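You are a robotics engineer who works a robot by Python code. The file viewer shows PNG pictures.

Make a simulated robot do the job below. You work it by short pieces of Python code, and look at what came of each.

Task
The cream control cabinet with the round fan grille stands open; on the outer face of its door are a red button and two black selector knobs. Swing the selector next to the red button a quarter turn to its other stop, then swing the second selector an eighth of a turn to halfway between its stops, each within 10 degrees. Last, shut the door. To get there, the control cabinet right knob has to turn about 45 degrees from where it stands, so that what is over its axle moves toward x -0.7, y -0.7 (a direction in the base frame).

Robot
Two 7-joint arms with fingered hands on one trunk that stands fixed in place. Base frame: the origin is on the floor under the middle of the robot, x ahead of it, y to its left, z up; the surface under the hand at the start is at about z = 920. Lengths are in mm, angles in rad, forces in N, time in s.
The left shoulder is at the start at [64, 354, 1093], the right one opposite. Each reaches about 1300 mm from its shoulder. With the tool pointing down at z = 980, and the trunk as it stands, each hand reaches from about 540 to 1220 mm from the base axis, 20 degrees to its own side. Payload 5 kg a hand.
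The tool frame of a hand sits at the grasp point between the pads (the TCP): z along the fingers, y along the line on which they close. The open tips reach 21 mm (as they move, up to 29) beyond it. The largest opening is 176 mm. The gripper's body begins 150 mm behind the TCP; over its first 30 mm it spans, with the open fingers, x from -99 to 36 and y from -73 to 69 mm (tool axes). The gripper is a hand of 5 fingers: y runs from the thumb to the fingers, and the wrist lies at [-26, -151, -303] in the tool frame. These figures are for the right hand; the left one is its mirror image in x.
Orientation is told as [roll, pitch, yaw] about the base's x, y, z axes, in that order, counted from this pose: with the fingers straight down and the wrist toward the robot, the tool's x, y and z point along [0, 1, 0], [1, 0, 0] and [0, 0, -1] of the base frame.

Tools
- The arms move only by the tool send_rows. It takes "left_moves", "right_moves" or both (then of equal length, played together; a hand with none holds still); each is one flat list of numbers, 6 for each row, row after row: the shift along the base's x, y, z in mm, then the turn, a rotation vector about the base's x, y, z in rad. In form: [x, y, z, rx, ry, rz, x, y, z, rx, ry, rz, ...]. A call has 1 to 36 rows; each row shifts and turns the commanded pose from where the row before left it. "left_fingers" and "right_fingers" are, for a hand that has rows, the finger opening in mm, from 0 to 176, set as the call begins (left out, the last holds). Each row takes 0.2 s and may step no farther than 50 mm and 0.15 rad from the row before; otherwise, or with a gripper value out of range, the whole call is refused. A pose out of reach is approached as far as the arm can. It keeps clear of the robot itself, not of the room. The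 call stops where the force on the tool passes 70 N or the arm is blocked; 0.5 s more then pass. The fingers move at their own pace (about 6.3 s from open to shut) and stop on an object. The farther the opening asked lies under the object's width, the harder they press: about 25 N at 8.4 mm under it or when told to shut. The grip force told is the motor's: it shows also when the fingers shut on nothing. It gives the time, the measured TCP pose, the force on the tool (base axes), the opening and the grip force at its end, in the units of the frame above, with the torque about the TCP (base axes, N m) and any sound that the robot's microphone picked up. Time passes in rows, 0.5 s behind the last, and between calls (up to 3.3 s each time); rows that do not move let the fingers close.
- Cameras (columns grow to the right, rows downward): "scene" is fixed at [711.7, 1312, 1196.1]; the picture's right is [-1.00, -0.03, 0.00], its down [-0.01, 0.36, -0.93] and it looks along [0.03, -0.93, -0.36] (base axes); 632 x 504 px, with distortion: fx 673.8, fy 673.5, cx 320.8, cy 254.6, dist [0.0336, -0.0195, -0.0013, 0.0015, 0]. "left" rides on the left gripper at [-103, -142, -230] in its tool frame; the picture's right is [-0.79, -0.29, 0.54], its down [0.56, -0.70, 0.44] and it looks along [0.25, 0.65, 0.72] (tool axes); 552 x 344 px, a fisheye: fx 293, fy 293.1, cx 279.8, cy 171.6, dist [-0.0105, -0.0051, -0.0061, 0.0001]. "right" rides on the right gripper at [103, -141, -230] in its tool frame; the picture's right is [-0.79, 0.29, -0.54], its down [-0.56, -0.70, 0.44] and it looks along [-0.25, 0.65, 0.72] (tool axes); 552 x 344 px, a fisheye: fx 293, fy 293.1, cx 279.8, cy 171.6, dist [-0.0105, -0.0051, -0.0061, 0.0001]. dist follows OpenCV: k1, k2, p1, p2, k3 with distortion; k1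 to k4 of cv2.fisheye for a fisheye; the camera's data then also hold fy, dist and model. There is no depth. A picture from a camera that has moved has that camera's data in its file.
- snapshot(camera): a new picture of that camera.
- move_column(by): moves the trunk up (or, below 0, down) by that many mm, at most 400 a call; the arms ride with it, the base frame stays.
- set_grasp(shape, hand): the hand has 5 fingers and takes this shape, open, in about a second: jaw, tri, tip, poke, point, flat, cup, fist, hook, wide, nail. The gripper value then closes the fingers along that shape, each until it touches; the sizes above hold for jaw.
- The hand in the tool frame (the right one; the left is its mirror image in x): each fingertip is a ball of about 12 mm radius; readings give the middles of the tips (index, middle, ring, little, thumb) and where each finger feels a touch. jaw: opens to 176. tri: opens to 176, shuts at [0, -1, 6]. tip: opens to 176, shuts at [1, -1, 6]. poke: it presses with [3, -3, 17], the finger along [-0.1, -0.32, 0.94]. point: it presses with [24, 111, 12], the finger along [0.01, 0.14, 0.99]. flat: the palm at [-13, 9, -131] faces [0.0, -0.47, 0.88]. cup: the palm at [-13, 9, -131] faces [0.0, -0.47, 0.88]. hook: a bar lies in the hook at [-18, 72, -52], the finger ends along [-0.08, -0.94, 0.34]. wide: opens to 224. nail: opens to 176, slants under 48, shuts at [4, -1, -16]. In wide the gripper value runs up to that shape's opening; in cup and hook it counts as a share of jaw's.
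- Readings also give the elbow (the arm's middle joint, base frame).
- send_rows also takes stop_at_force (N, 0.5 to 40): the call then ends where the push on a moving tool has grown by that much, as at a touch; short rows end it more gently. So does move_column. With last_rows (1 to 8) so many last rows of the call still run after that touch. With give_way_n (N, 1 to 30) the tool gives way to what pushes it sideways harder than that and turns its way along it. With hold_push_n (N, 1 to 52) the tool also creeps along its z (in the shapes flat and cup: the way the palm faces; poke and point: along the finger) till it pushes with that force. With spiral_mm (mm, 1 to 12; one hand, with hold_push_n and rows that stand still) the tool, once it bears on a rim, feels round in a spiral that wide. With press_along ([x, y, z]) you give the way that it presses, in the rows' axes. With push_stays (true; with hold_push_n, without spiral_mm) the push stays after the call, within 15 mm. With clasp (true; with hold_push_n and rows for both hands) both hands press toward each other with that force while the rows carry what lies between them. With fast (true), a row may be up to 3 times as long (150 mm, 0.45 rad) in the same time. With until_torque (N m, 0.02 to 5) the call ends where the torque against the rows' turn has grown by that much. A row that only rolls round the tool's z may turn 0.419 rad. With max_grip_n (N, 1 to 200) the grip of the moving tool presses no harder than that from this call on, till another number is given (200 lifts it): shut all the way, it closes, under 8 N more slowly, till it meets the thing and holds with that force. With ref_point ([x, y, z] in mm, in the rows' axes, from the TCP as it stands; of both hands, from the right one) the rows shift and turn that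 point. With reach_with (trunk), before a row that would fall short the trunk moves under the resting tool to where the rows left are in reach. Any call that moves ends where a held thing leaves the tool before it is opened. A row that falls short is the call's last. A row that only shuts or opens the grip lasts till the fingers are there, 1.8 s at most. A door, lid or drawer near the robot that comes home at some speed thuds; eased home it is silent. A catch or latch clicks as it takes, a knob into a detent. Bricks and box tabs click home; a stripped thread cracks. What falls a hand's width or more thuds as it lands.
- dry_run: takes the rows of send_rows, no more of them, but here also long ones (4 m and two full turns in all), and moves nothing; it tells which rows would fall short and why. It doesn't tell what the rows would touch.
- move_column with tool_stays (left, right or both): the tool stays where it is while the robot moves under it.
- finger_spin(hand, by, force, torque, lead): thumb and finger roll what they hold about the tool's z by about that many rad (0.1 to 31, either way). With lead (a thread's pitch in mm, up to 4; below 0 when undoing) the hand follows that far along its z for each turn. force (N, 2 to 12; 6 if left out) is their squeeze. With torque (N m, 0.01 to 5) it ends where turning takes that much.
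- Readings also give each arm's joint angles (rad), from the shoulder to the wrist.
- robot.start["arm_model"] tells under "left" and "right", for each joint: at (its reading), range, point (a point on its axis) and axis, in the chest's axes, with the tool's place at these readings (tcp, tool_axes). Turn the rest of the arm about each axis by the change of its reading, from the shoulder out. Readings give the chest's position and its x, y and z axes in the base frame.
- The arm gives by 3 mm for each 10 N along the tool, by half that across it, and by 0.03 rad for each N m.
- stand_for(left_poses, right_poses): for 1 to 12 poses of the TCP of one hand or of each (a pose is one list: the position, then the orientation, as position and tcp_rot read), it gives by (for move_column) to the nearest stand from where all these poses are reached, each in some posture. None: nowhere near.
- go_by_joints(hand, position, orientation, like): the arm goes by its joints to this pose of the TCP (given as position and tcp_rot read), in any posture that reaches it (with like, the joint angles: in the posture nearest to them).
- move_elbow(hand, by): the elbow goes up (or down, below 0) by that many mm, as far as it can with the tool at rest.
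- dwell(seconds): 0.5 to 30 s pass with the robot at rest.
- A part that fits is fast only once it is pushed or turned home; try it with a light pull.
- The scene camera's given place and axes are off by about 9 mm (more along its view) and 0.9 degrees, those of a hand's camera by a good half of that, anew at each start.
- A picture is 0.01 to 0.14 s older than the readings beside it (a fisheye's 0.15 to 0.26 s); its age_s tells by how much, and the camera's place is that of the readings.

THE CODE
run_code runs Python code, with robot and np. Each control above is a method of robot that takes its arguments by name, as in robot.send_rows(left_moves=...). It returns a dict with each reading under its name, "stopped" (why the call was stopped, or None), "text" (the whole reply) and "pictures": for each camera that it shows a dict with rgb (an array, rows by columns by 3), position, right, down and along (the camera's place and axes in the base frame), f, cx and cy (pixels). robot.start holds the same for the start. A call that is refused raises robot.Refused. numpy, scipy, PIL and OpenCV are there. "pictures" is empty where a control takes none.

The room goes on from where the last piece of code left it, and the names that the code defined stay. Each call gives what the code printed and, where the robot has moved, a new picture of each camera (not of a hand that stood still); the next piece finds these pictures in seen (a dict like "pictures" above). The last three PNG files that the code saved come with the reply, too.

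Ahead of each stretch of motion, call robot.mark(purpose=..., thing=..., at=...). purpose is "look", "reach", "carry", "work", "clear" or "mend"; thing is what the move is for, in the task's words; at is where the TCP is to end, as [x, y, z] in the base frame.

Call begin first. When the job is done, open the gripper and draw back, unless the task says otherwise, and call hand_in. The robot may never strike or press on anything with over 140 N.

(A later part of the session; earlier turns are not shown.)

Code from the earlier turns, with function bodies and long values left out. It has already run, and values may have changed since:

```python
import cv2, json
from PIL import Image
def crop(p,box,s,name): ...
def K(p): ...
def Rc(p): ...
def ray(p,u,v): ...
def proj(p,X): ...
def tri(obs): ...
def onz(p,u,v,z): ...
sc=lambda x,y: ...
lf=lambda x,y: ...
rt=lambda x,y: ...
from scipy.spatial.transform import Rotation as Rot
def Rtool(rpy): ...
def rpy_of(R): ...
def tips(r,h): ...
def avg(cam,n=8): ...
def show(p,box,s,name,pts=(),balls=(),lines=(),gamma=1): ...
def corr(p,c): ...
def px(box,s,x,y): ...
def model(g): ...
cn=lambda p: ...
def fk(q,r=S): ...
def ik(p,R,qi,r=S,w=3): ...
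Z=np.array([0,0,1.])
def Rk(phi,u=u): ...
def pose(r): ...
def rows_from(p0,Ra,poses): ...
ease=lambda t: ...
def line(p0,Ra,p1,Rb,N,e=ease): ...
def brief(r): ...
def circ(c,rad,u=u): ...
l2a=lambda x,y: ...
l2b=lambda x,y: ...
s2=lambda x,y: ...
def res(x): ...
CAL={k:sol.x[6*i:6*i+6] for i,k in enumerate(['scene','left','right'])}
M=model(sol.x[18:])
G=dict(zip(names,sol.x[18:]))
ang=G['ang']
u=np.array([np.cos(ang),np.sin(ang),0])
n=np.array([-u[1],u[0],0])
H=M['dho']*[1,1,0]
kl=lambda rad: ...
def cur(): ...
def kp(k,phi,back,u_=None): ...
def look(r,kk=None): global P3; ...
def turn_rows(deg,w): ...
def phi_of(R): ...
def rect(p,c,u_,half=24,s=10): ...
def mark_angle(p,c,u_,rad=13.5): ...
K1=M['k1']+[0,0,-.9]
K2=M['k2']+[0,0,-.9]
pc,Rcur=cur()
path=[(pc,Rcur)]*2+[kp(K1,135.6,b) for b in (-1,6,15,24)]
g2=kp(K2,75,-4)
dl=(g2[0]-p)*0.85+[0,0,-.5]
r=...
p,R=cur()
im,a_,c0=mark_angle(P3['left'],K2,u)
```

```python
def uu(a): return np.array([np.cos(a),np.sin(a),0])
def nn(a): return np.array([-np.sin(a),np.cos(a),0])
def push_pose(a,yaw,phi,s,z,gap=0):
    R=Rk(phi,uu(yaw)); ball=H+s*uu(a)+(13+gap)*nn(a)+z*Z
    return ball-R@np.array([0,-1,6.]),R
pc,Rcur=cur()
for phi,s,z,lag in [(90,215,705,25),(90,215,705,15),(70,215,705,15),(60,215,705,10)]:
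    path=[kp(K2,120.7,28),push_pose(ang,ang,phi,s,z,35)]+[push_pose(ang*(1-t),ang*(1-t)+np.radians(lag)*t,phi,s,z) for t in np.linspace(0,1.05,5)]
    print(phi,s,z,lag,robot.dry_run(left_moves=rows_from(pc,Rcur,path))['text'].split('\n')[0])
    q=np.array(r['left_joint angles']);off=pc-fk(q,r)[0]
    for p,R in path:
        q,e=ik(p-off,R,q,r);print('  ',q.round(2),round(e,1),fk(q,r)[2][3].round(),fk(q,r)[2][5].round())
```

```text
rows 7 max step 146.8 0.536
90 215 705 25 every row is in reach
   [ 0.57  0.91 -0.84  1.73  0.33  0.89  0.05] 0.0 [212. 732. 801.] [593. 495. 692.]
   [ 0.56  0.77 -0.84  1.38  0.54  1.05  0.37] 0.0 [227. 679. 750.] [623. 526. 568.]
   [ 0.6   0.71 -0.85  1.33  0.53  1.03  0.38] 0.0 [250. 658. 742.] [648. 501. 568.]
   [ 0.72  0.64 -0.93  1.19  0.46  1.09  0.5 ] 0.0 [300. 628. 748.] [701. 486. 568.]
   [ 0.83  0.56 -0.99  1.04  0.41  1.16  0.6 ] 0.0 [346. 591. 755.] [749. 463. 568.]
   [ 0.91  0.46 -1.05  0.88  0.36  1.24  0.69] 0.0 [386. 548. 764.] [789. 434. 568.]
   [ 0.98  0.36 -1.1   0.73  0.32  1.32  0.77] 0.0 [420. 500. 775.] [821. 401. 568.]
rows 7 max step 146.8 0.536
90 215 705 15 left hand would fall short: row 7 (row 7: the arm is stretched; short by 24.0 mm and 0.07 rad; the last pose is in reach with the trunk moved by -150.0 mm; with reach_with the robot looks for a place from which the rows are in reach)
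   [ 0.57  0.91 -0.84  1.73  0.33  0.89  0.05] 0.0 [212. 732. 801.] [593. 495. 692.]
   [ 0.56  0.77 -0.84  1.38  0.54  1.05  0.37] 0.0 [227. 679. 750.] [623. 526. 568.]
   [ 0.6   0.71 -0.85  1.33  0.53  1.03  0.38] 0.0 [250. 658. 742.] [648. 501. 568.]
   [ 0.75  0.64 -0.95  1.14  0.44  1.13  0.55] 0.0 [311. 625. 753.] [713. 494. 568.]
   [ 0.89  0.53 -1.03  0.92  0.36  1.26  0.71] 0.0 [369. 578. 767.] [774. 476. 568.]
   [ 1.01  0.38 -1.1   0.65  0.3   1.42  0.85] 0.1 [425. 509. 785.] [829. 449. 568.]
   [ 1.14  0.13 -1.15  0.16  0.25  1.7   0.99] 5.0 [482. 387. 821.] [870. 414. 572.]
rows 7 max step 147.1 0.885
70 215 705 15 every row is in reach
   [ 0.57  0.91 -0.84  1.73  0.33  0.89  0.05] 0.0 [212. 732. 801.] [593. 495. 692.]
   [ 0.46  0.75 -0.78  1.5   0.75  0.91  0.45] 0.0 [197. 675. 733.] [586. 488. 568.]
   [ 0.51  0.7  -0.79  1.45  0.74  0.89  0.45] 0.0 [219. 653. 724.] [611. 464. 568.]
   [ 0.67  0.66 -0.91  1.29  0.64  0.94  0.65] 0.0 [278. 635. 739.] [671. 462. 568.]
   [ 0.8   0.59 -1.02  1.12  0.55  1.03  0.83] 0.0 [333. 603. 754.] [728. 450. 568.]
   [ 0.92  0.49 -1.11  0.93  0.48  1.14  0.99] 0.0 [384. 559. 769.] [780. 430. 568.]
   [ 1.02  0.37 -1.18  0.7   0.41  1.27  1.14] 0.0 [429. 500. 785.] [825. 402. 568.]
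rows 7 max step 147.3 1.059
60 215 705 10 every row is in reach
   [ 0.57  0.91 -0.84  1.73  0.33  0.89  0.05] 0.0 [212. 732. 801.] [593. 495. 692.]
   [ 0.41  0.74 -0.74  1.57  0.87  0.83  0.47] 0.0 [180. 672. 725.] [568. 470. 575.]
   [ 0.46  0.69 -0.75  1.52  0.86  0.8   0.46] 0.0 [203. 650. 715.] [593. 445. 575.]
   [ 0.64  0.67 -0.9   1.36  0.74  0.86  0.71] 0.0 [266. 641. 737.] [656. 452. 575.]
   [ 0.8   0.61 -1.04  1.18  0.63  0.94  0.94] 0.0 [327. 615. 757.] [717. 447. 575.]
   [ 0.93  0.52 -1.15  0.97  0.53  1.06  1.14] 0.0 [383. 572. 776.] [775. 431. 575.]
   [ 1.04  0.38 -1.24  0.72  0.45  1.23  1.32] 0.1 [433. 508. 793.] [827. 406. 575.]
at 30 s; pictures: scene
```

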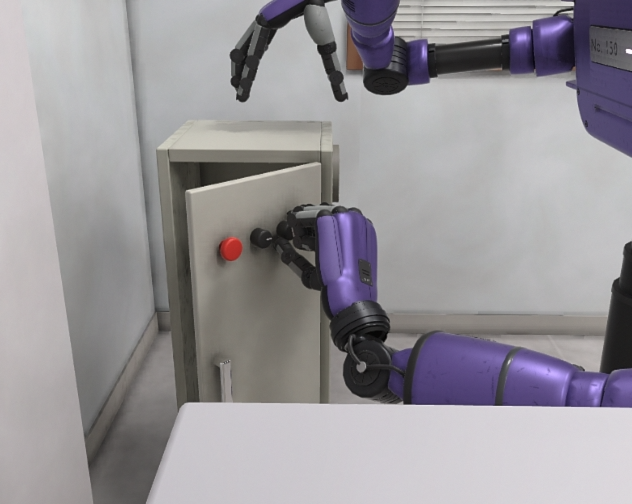

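```python
PH,SS,ZZ,LAG=75,195,710,np.radians(22)
robot.mark(purpose="clear",thing="second selector",at=(pc+30*n).round().tolist())
path=[(pc,Rcur)]*2+[(pc+b*n,Rcur) for b in (3,10,20,30)]
r=robot.send_rows(left_moves=rows_from(pc,Rcur,path),left_fingers=47);brief(r)
im,a_,c0=mark_angle(corr(avg('left',4),CAL['left']),K2,u);print('k2',a_,c0);Image.fromarray((255*(im/255.)**.6).astype(np.uint8)).save('c.png')
if r['stopped'] is None and abs(a_-45)<6:
    pa,Ra=cur();pb,Rb=push_pose(ang,ang,PH,SS,ZZ,12)
    robot.mark(purpose="reach",thing="door",at=pb.round().tolist())
    N=14;rv=Rot.from_matrix(Rb@Ra.T).as_rotvec();c1=pa+28*n;c2=pb+55*n
    bez=lambda t:(1-t)**3*pa+3*t*(1-t)**2*c1+3*t*t*(1-t)*c2+t**3*pb
    path2=[(bez(t),Rot.from_rotvec(rv*ease(t)).as_matrix()@Ra) for t in np.arange(1,N+1)/N]
    print([(round(float((p-H)@u)),round(float((p-H)@n)),round(float(p[2]))) for p,R in path2])
    r=robot.send_rows(left_moves=rows_from(pa,Ra,path2),left_fingers=13);brief(r)
    p,R=cur();print(pb,p,phi_of(R));look(r)
    show(P3['scene'],(150,110,350,410),4,'a.png')
    print([mark_angle(P3['scene'],k,u)[1:] for k in (K1,K2)],[mark_angle(P3['left'],k,u)[1:] for k in (K1,K2)])
```

```text
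rows 6 max step 10.0 0.0
clock: 32.4
left_position: [755.5, 213.2, 796.0]
left_tcp_rot: [1.563, -1.036, -2.345]
left_ft_force: [-0.4, 0.3, -0.3]
left_wrist_torque: [-0.02, -0.01, -0.01]
left_width: 48.2
left_grasp_force: 0.1
left_shape: tip
left_fingertips: [[-1.1, 35.8, 6.8], [15.9, -7.0, -82.0], [43.1, -11.5, -96.8], [64.0, -14.2, -108.2], [-0.6, -37.9, 5.2]]
left_joint angles: [0.592, 0.913, -0.855, 1.709, 0.332, 0.909, 0.04]
left_elbow: [217.5, 733.2, 803.6]
left joints allow a turn about the tool's z of: [3.142, -2.443]
stopped None
k2 45.6 [2.9 5.2]
[(104, 58, 795), (107, 63, 791), (113, 67, 786), (121, 70, 779), (129, 72, 771), (139, 73, 763), (149, 73, 754), (159, 71, 745), (168, 68, 736), (177, 64, 728), (184, 58, 721), (190, 51, 716), (194, 42, 712), (195, 31, 711)]
rows 14 max step 13.5 0.085
clock: 36.1
left_position: [834.6, 264.8, 710.3]
left_tcp_rot: [-1.584, -1.314, 0.8]
left_ft_force: [-0.6, -0.4, -0.3]
left_wrist_torque: [0.01, -0.01, 0.01]
left_width: 12.4
left_grasp_force: 0.0
left_shape: tip
left_fingertips: [[-2.3, 18.8, 7.5], [15.0, -7.2, -82.1], [43.9, -11.8, -96.7], [64.0, -14.2, -108.2], [0.2, -20.8, 4.6]]
left_joint angles: [0.518, 0.726, -0.834, 1.47, 0.717, 0.949, 0.384]
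left_elbow: [221.5, 664.6, 732.8]
left joints allow a turn about the tool's z of: [3.84, -1.745]
stopped None
[836.259 265.587 710.966] [834.702 262.82  710.501] 75.1558586524754
[(91.2, array([10. , -0.6])), (44.0, array([8.6, 4.8]))] [(89.8, array([ 7.5, -1.5])), (44.1, array([4.6, 3.3]))]
at 36 s; pictures: scene, left, c.png, b.png, a.png
```

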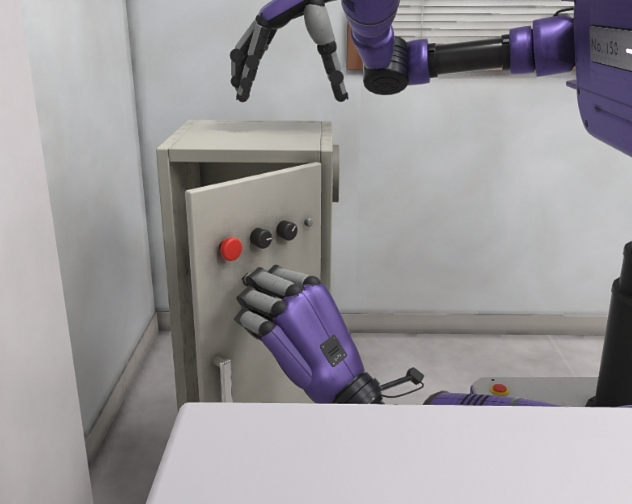

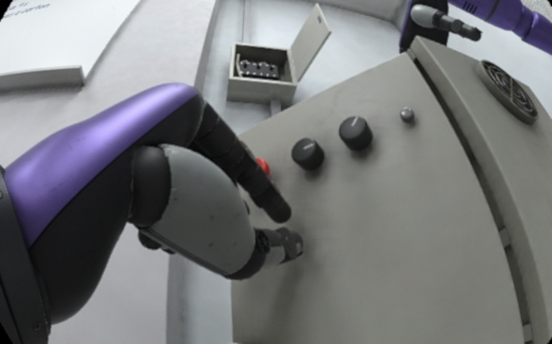

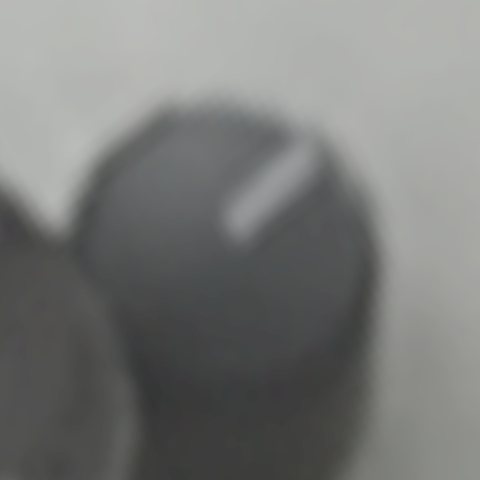

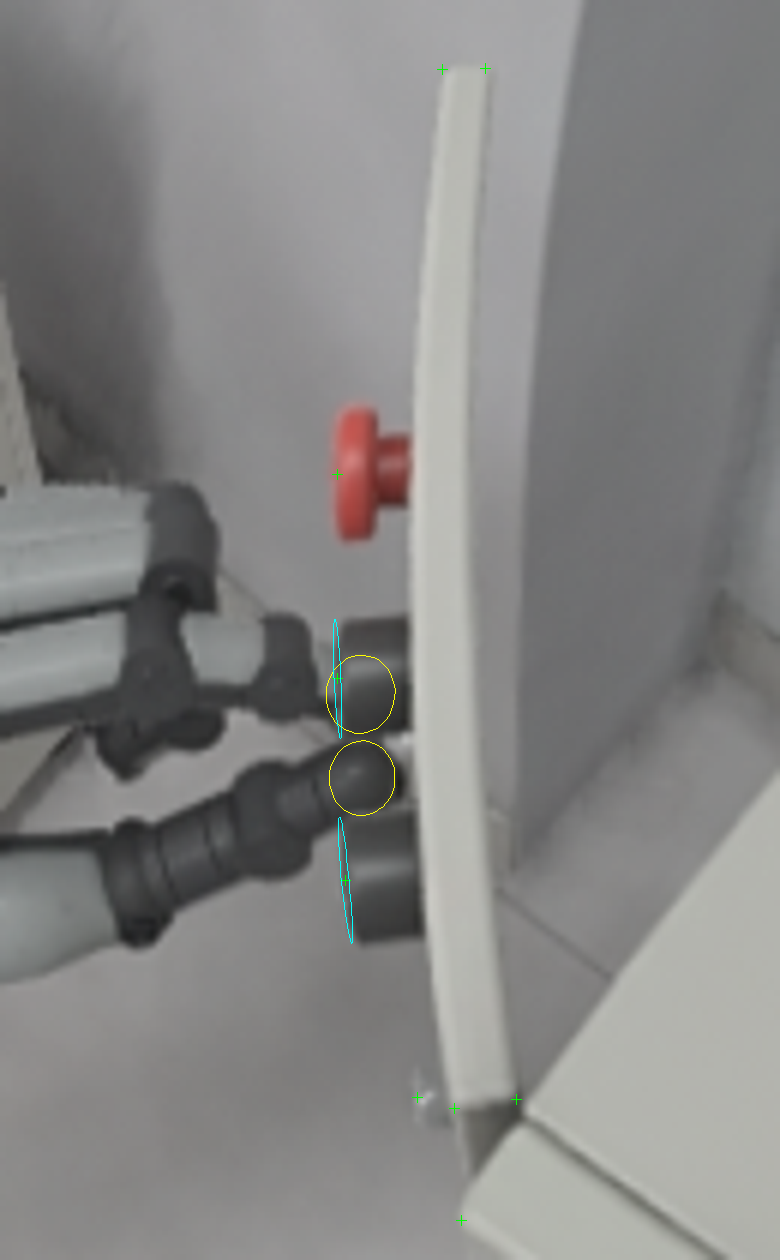

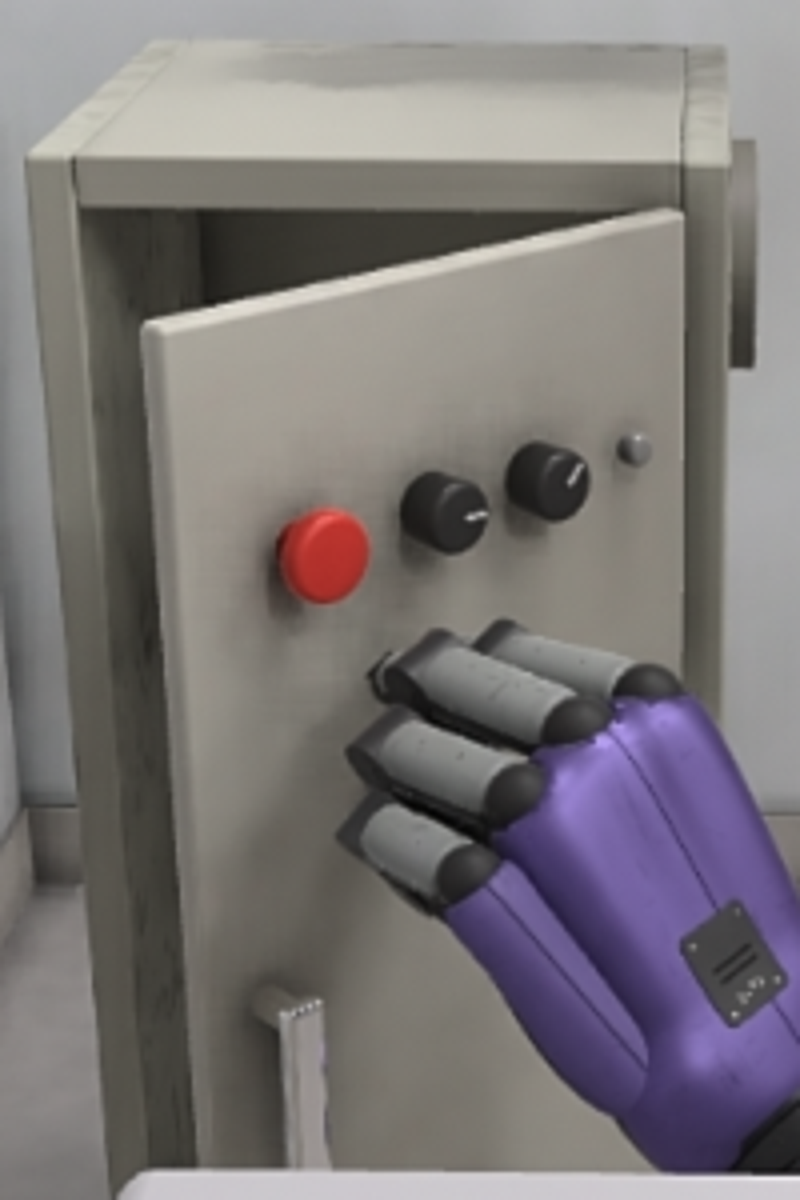

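```python
pp=lambda a,gap=0:push_pose(a,a+LAG*(1-a/ang),PH,SS,ZZ,gap)
robot.mark(purpose="work",thing="door",at=pp(0)[0].round().tolist())
pa,Ra=cur()
w=np.array([.6,.8]+[1]*14+[.8,.6]);A=ang-(ang-np.radians(6))*np.cumsum(w)/w.sum()
path=[pp(ang,7),pp(ang,3),pp(ang,0)]+[pp(a) for a in A]
rows=rows_from(pa,Ra,path)
d=robot.dry_run(left_moves=rows_from(pa,Ra,path+[pp(np.radians(-5))]));print(d['text'])
if 'every row is in reach' in d['text']:
    r=robot.send_rows(left_moves=rows);brief(r)
def door_look():
    global P3
    P3={k:corr(avg(k,4),CAL[k]) for k in ('scene','left','right')}
    ln=[np.array([H+s*uu(np.radians(a))+G['zt']*Z for s in np.linspace(0,G['W'],20)]) for a in (0.4,)]
    show(P3['right'],(50,40,250,250),6,'a.png',pts=[ln[0][0],ln[0][-1],ln[0][10]])
    show(P3['scene'],(150,110,350,410),4,'b.png',pts=[ln[0][0],ln[0][-1]])
door_look()
```

```text
rows 21 max step 8.0 0.021
rows 22 max step 37.3 0.099
every row is in reach
left fingertips at the last pose, as now bent (base frame): [[920.0, 103.0, 730.0], [899.0, 190.0, 700.0], [920.0, 213.0, 688.0], [934.0, 230.0, 681.0], [911.0, 102.0, 691.0]]
clock: 40.8
left_position: [912.0, 147.7, 711.5]
left_tcp_rot: [-1.575, -1.316, 0.437]
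left_ft_force: [0.6, 0.2, -0.5]
left_wrist_torque: [0.02, 0.0, 0.02]
left_width: 11.5
left_grasp_force: 0.0
left_shape: tip
left_fingertips: [[-2.3, 18.8, 7.5], [15.0, -7.2, -82.1], [43.9, -11.8, -96.7], [64.0, -14.2, -108.2], [0.3, -20.9, 6.2]]
left_joint angles: [0.885, 0.504, -1.082, 1.005, 0.473, 1.124, 0.84]
left_elbow: [371.8, 567.8, 760.5]
left joints allow a turn about the tool's z of: [1.222, -1.222]
stopped None
at 41 s; pictures: scene, left, a.png, b.png
```

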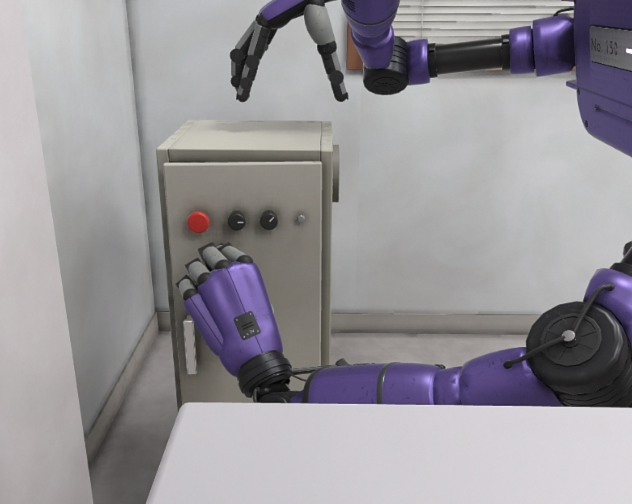

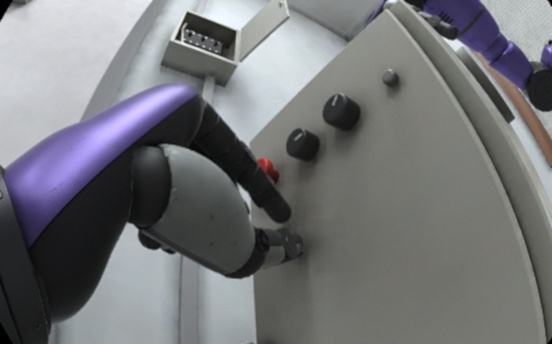

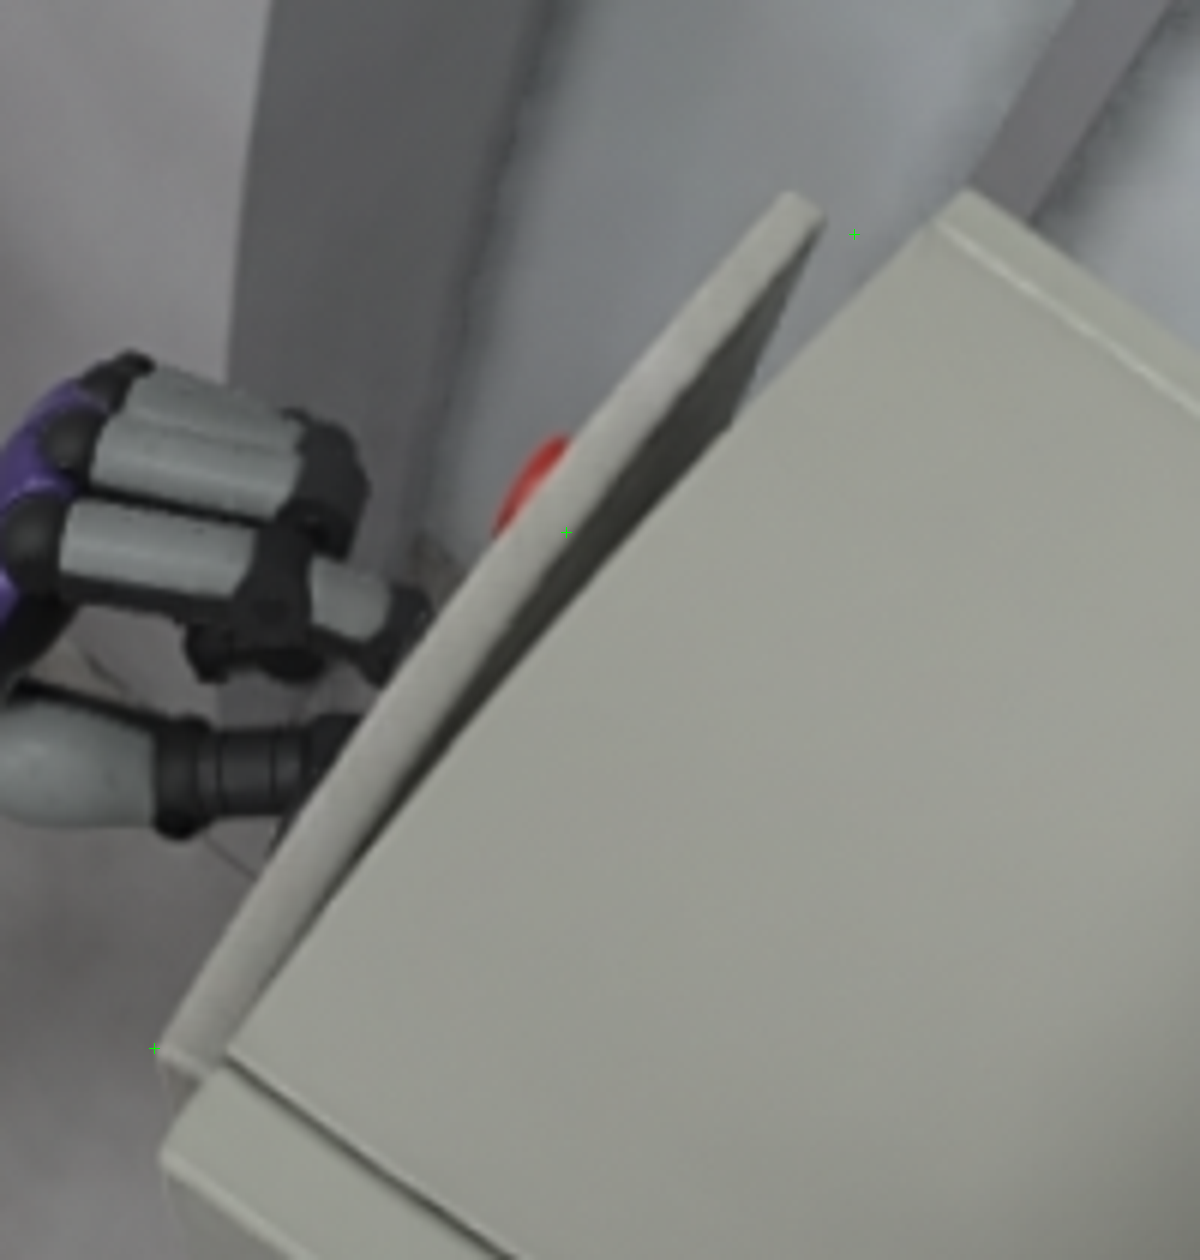

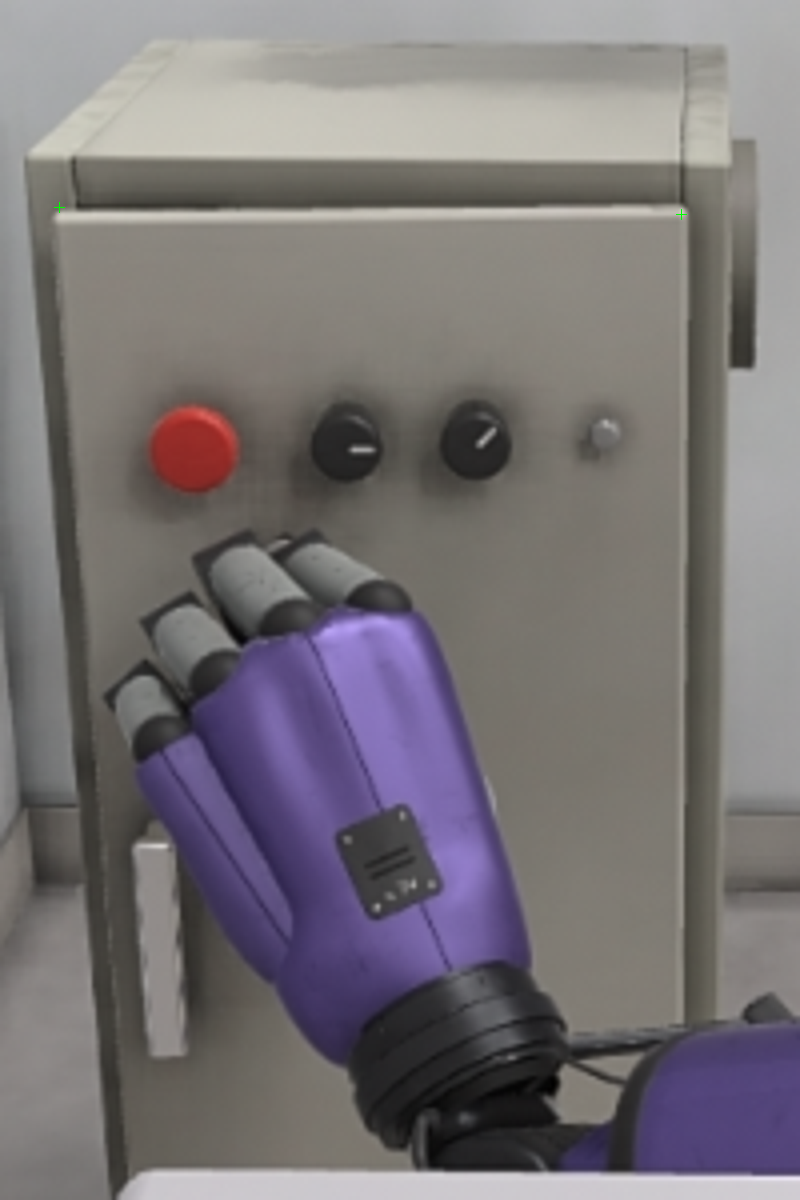

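```python
print(onz(P3['right'],*px((50,40),6,789,189),G['zt']),onz(P3['right'],*px((50,40),6,157,1052),G['zt']))
r=robot.send_rows(left_moves=[0.1,-2.5,0,0,0,0]*5+[0,-1.5,0,0,0,0]*12,stop_at_force=8);brief(r)
print(cur()[0]);door_look()
```

```text
[1007.4  130.3  898.5] [720.9 103.9 898.5]
clock: 43.5
left_position: [912.8, 131.6, 710.9]
left_tcp_rot: [-1.549, -1.316, 0.417]
left_ft_force: [-0.4, 4.1, 1.3]
left_wrist_torque: [0.04, -0.03, 0.01]
left_width: 12.0
left_grasp_force: 0.0
left_shape: tip
left_fingertips: [[-2.3, 18.8, 7.5], [15.0, -7.2, -82.1], [43.9, -11.8, -96.7], [64.0, -14.2, -108.2], [-1.9, -19.9, 4.4]]
left_touch: [-, -, -, -, [-6.5, -26.0, 21.6]]
left_joint angles: [0.892, 0.496, -1.1, 1.016, 0.492, 1.103, 0.813]
left_elbow: [374.3, 561.3, 759.8]
left joints allow a turn about the tool's z of: [3.665, -4.363]
stopped in row 11 (left hand): the force on the tool changed by as much as was asked; the commanded pose now lies on the row's line, as far along as the tool got
stopped stopped in row 11 (left hand): the force on the tool changed by as much as was asked; the commanded pose now lies on the row's line, as far along as the tool got
[911.108 129.772 711.027]
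at 43 s; pictures: scene, left, a.png, b.png
```

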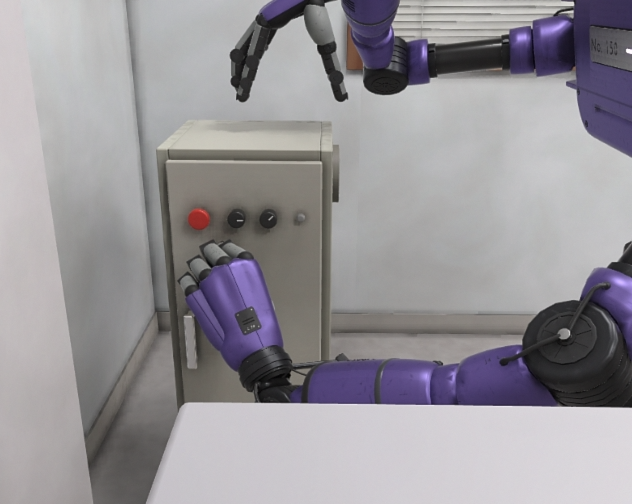

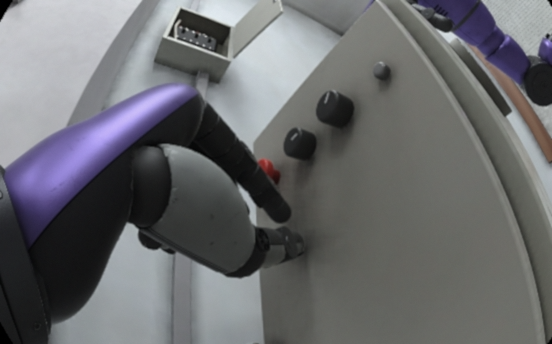

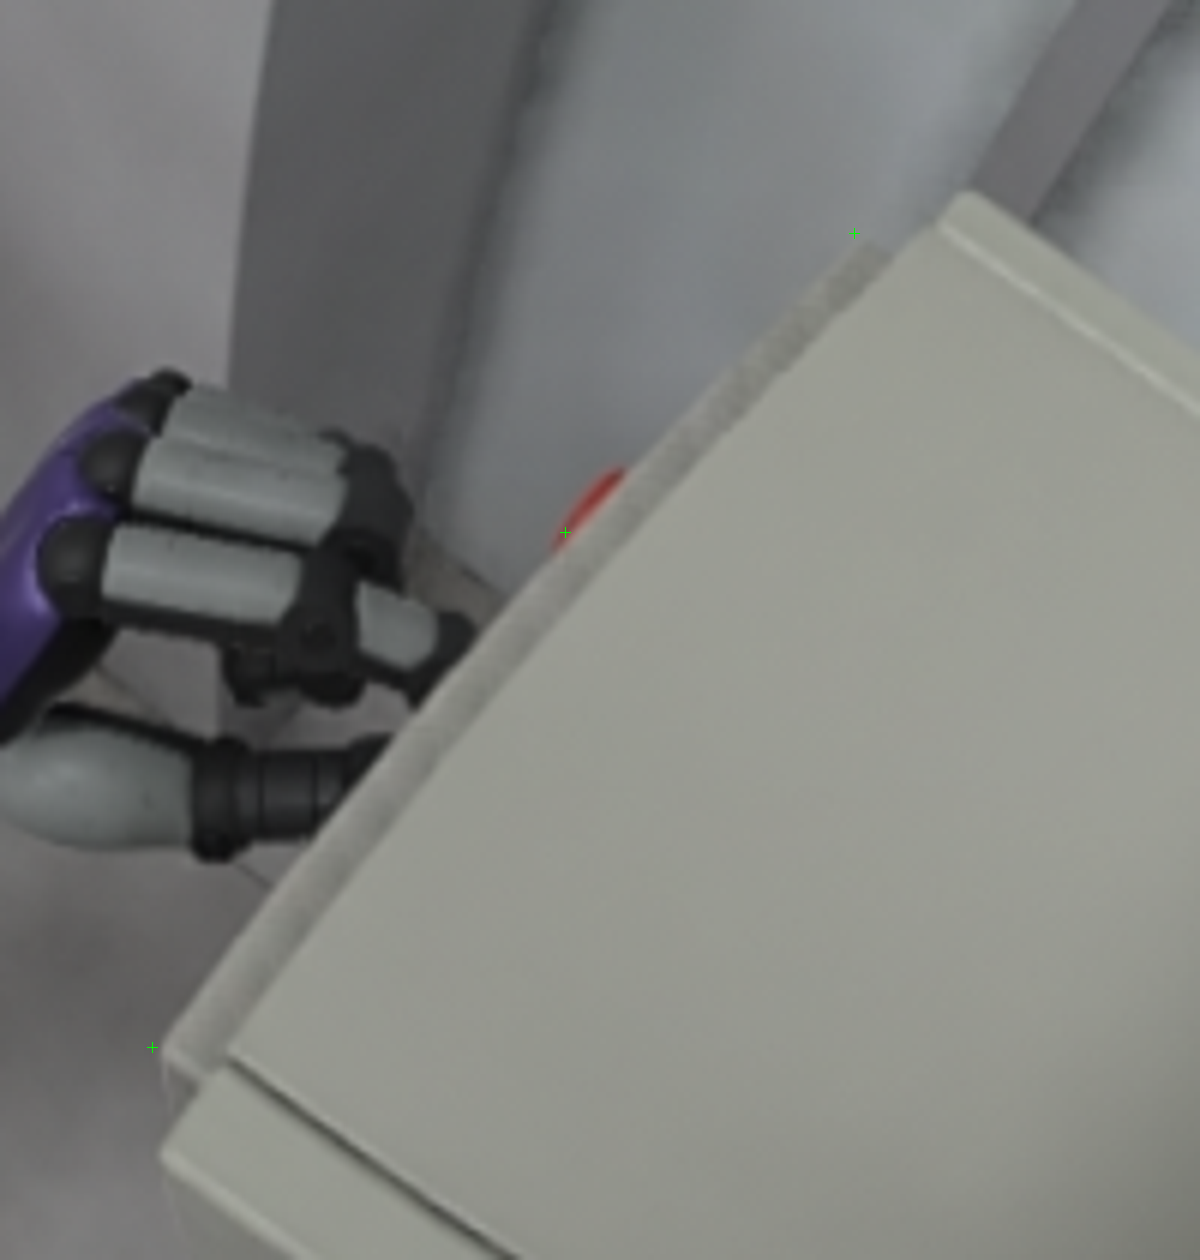

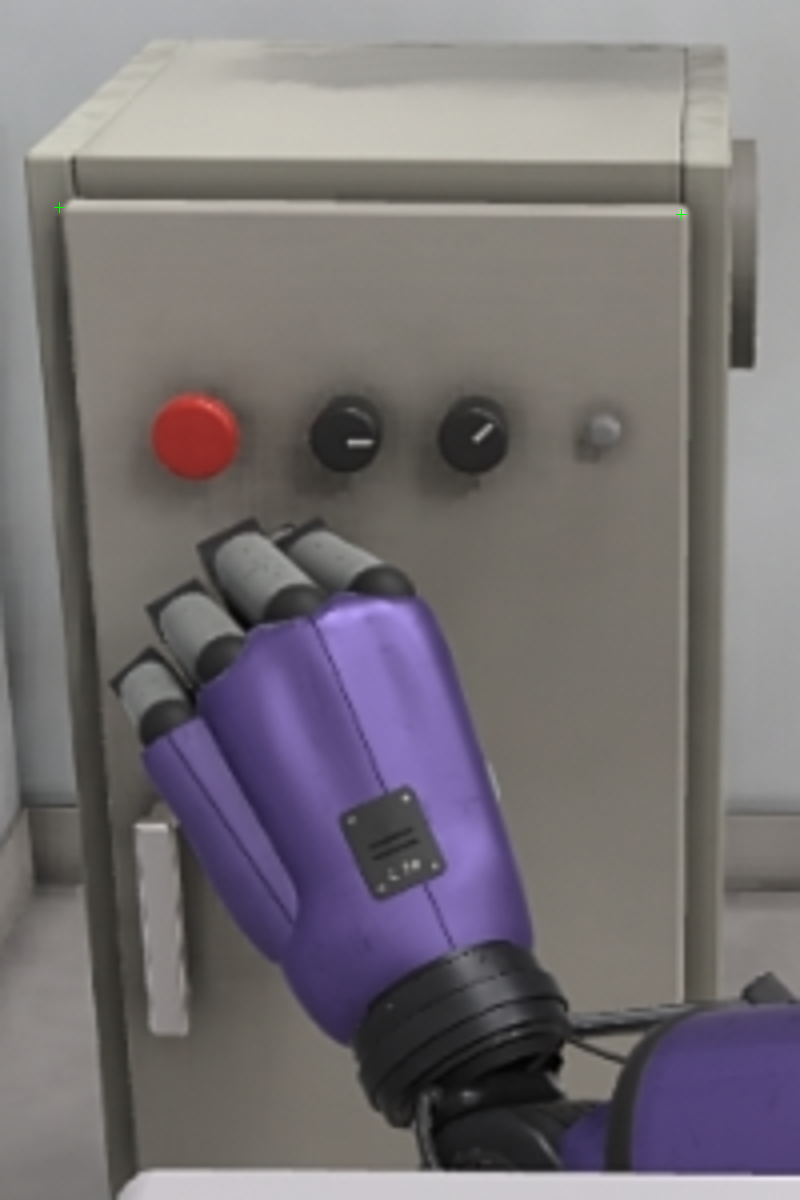

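```python
Rr=P3['right'];f=lambda x,y,z:onz(Rr,*px((50,40),6,x,y),z)
a,b=f(864,240,G['zt']),f(160,1052,G['zt']);c,d_=f(965,188,G['cz']),f(158,1156,G['cz'])
print(a,b,np.degrees(np.arctan2(*(a-b)[[1,0]])),c,d_,np.degrees(np.arctan2(*(c-d_)[[1,0]])))
def topview(p,name):
    xs=np.arange(690,1040,.25);ys=np.arange(140,50,-.25);X,Y=np.meshgrid(xs,ys)
    uv=proj(p,np.stack([X.ravel(),Y.ravel(),np.full(X.size,G['zt'])],1)).reshape(*X.shape,2).astype(np.float32)
    im=cv2.remap(p['rgb'],uv[...,0],uv[...,1],cv2.INTER_CUBIC).astype(float);Image.fromarray(np.clip((im-100)*3,0,255).astype(np.uint8)).save(name)
topview(Rr,'a.png')
```

```text
[1007.8  103.6  898.5] [721.4 103.2 898.5] 0.08002198639513529 [1026.7   89.1  918.9] [701.3  87.4 918.9] 0.2993298679315017
at 43 s; pictures: a.png
```

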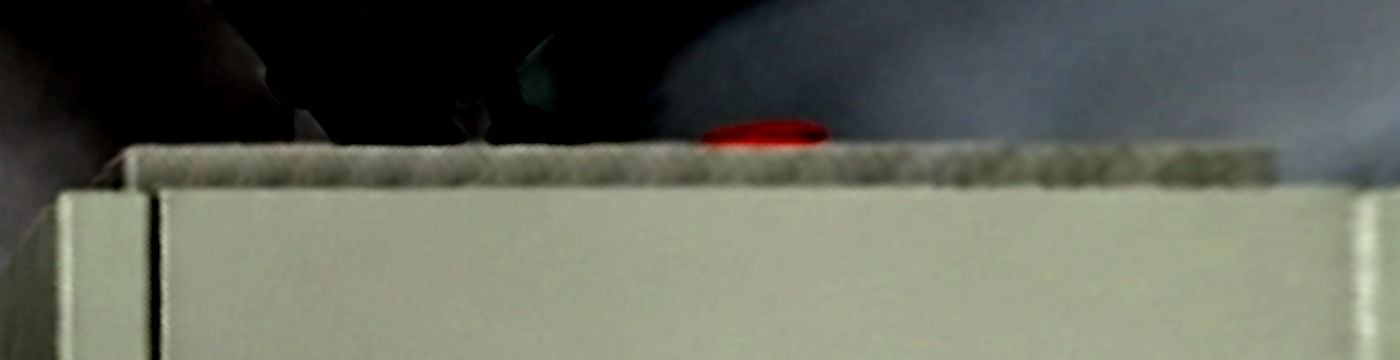

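```python
pa,Ra=cur();pb=pa-150*Ra[:,2]
robot.mark(purpose="clear",thing="door",at=pb.round().tolist())
r=robot.send_rows(left_moves=rows_from(pa,Ra,line(pa,Ra,pb,Ra,10)),left_fingers=75);brief(r)
door_look();topview(P3['right'],'a.png')
u0=uu(0.003);H0=np.array([721.2,103.3,0])
for cam in ('scene','left'):
    print(cam,[mark_angle(P3[cam],H0+G[s]*u0+25*nn(0.003)+795*Z,u0)[1:] for s in ('s_1','s_2')])
```

```text
rows 10 max step 22.2 0.0
clock: 45.9
left_position: [848.6, 266.6, 713.1]
left_tcp_rot: [-1.58, -1.31, 0.445]
left_ft_force: [0.7, 0.3, 0.5]
left_wrist_torque: [-0.03, -0.02, 0.0]
left_width: 69.2
left_grasp_force: 0.0
left_shape: tip
left_fingertips: [[0.1, 50.0, 7.0], [15.0, -6.0, -82.2], [43.9, -11.8, -96.7], [64.0, -14.2, -108.2], [0.1, -52.0, 4.9]]
left_joint angles: [0.792, 0.721, -1.066, 1.161, 0.522, 1.19, 0.86]
left_elbow: [307.9, 660.1, 781.3]
left joints allow a turn about the tool's z of: [6.283, -1.222]
stopped None
scene [(88.8, array([10.3, -0.9])), (45.2, array([8. , 4.5]))]
left [(95.6, array([7.5, 1.3])), (42.2, array([4.8, 6.1]))]
at 46 s; pictures: scene, left, b.png, a.png
```

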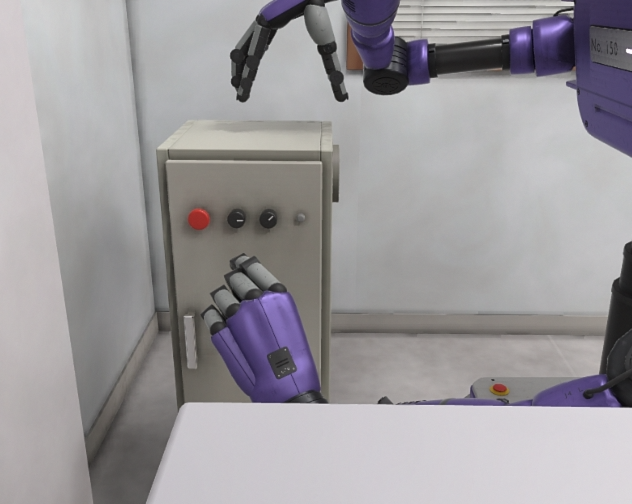

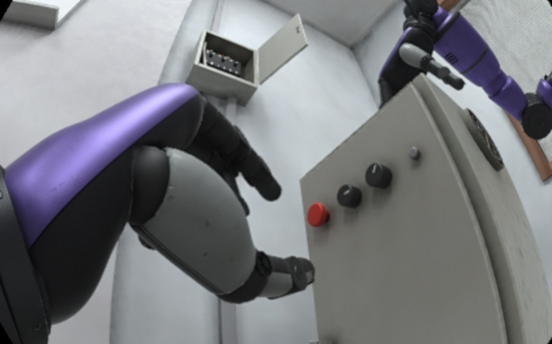

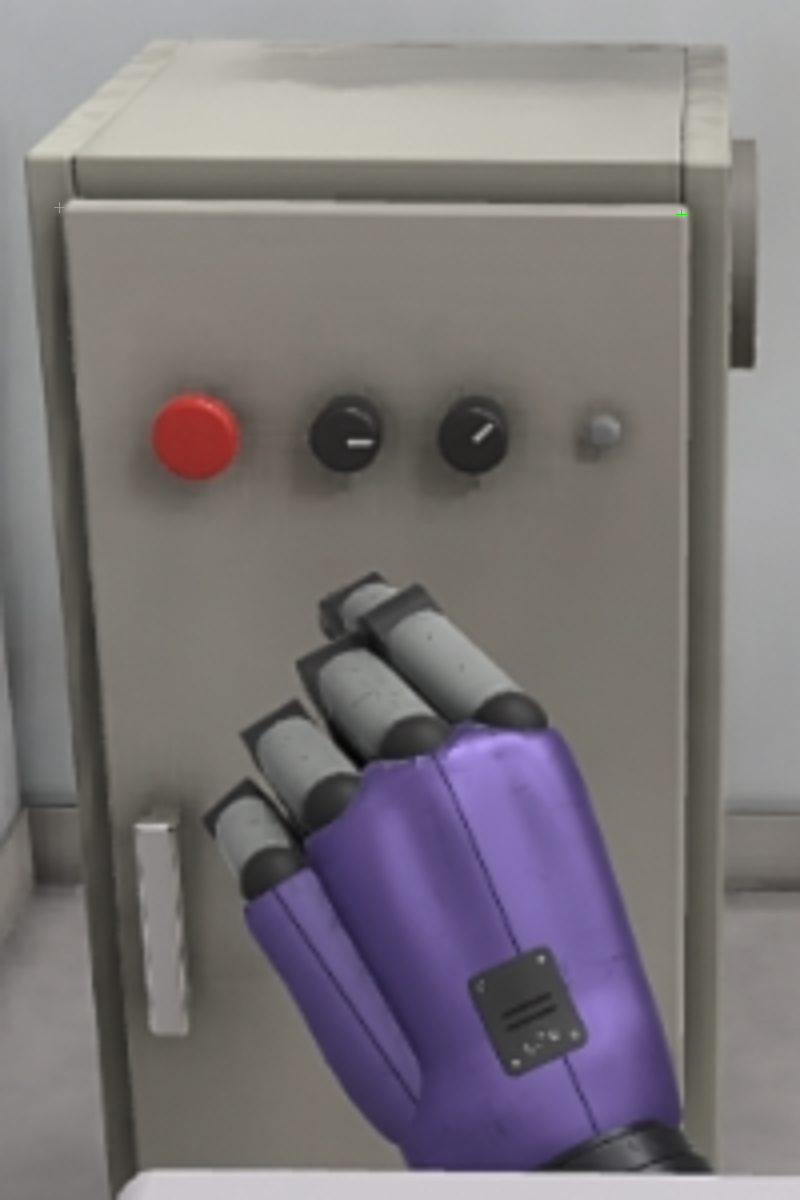

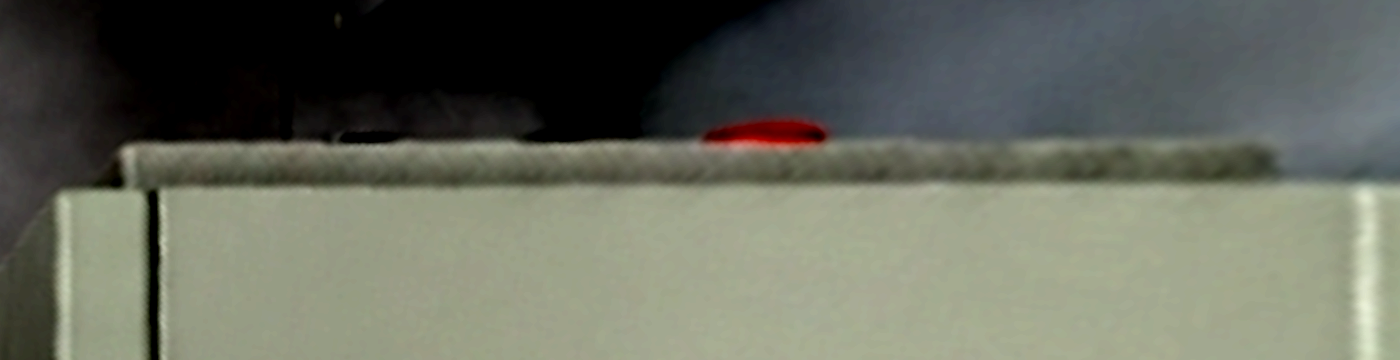

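Request:
hand_in()

```text
Handed in.
```

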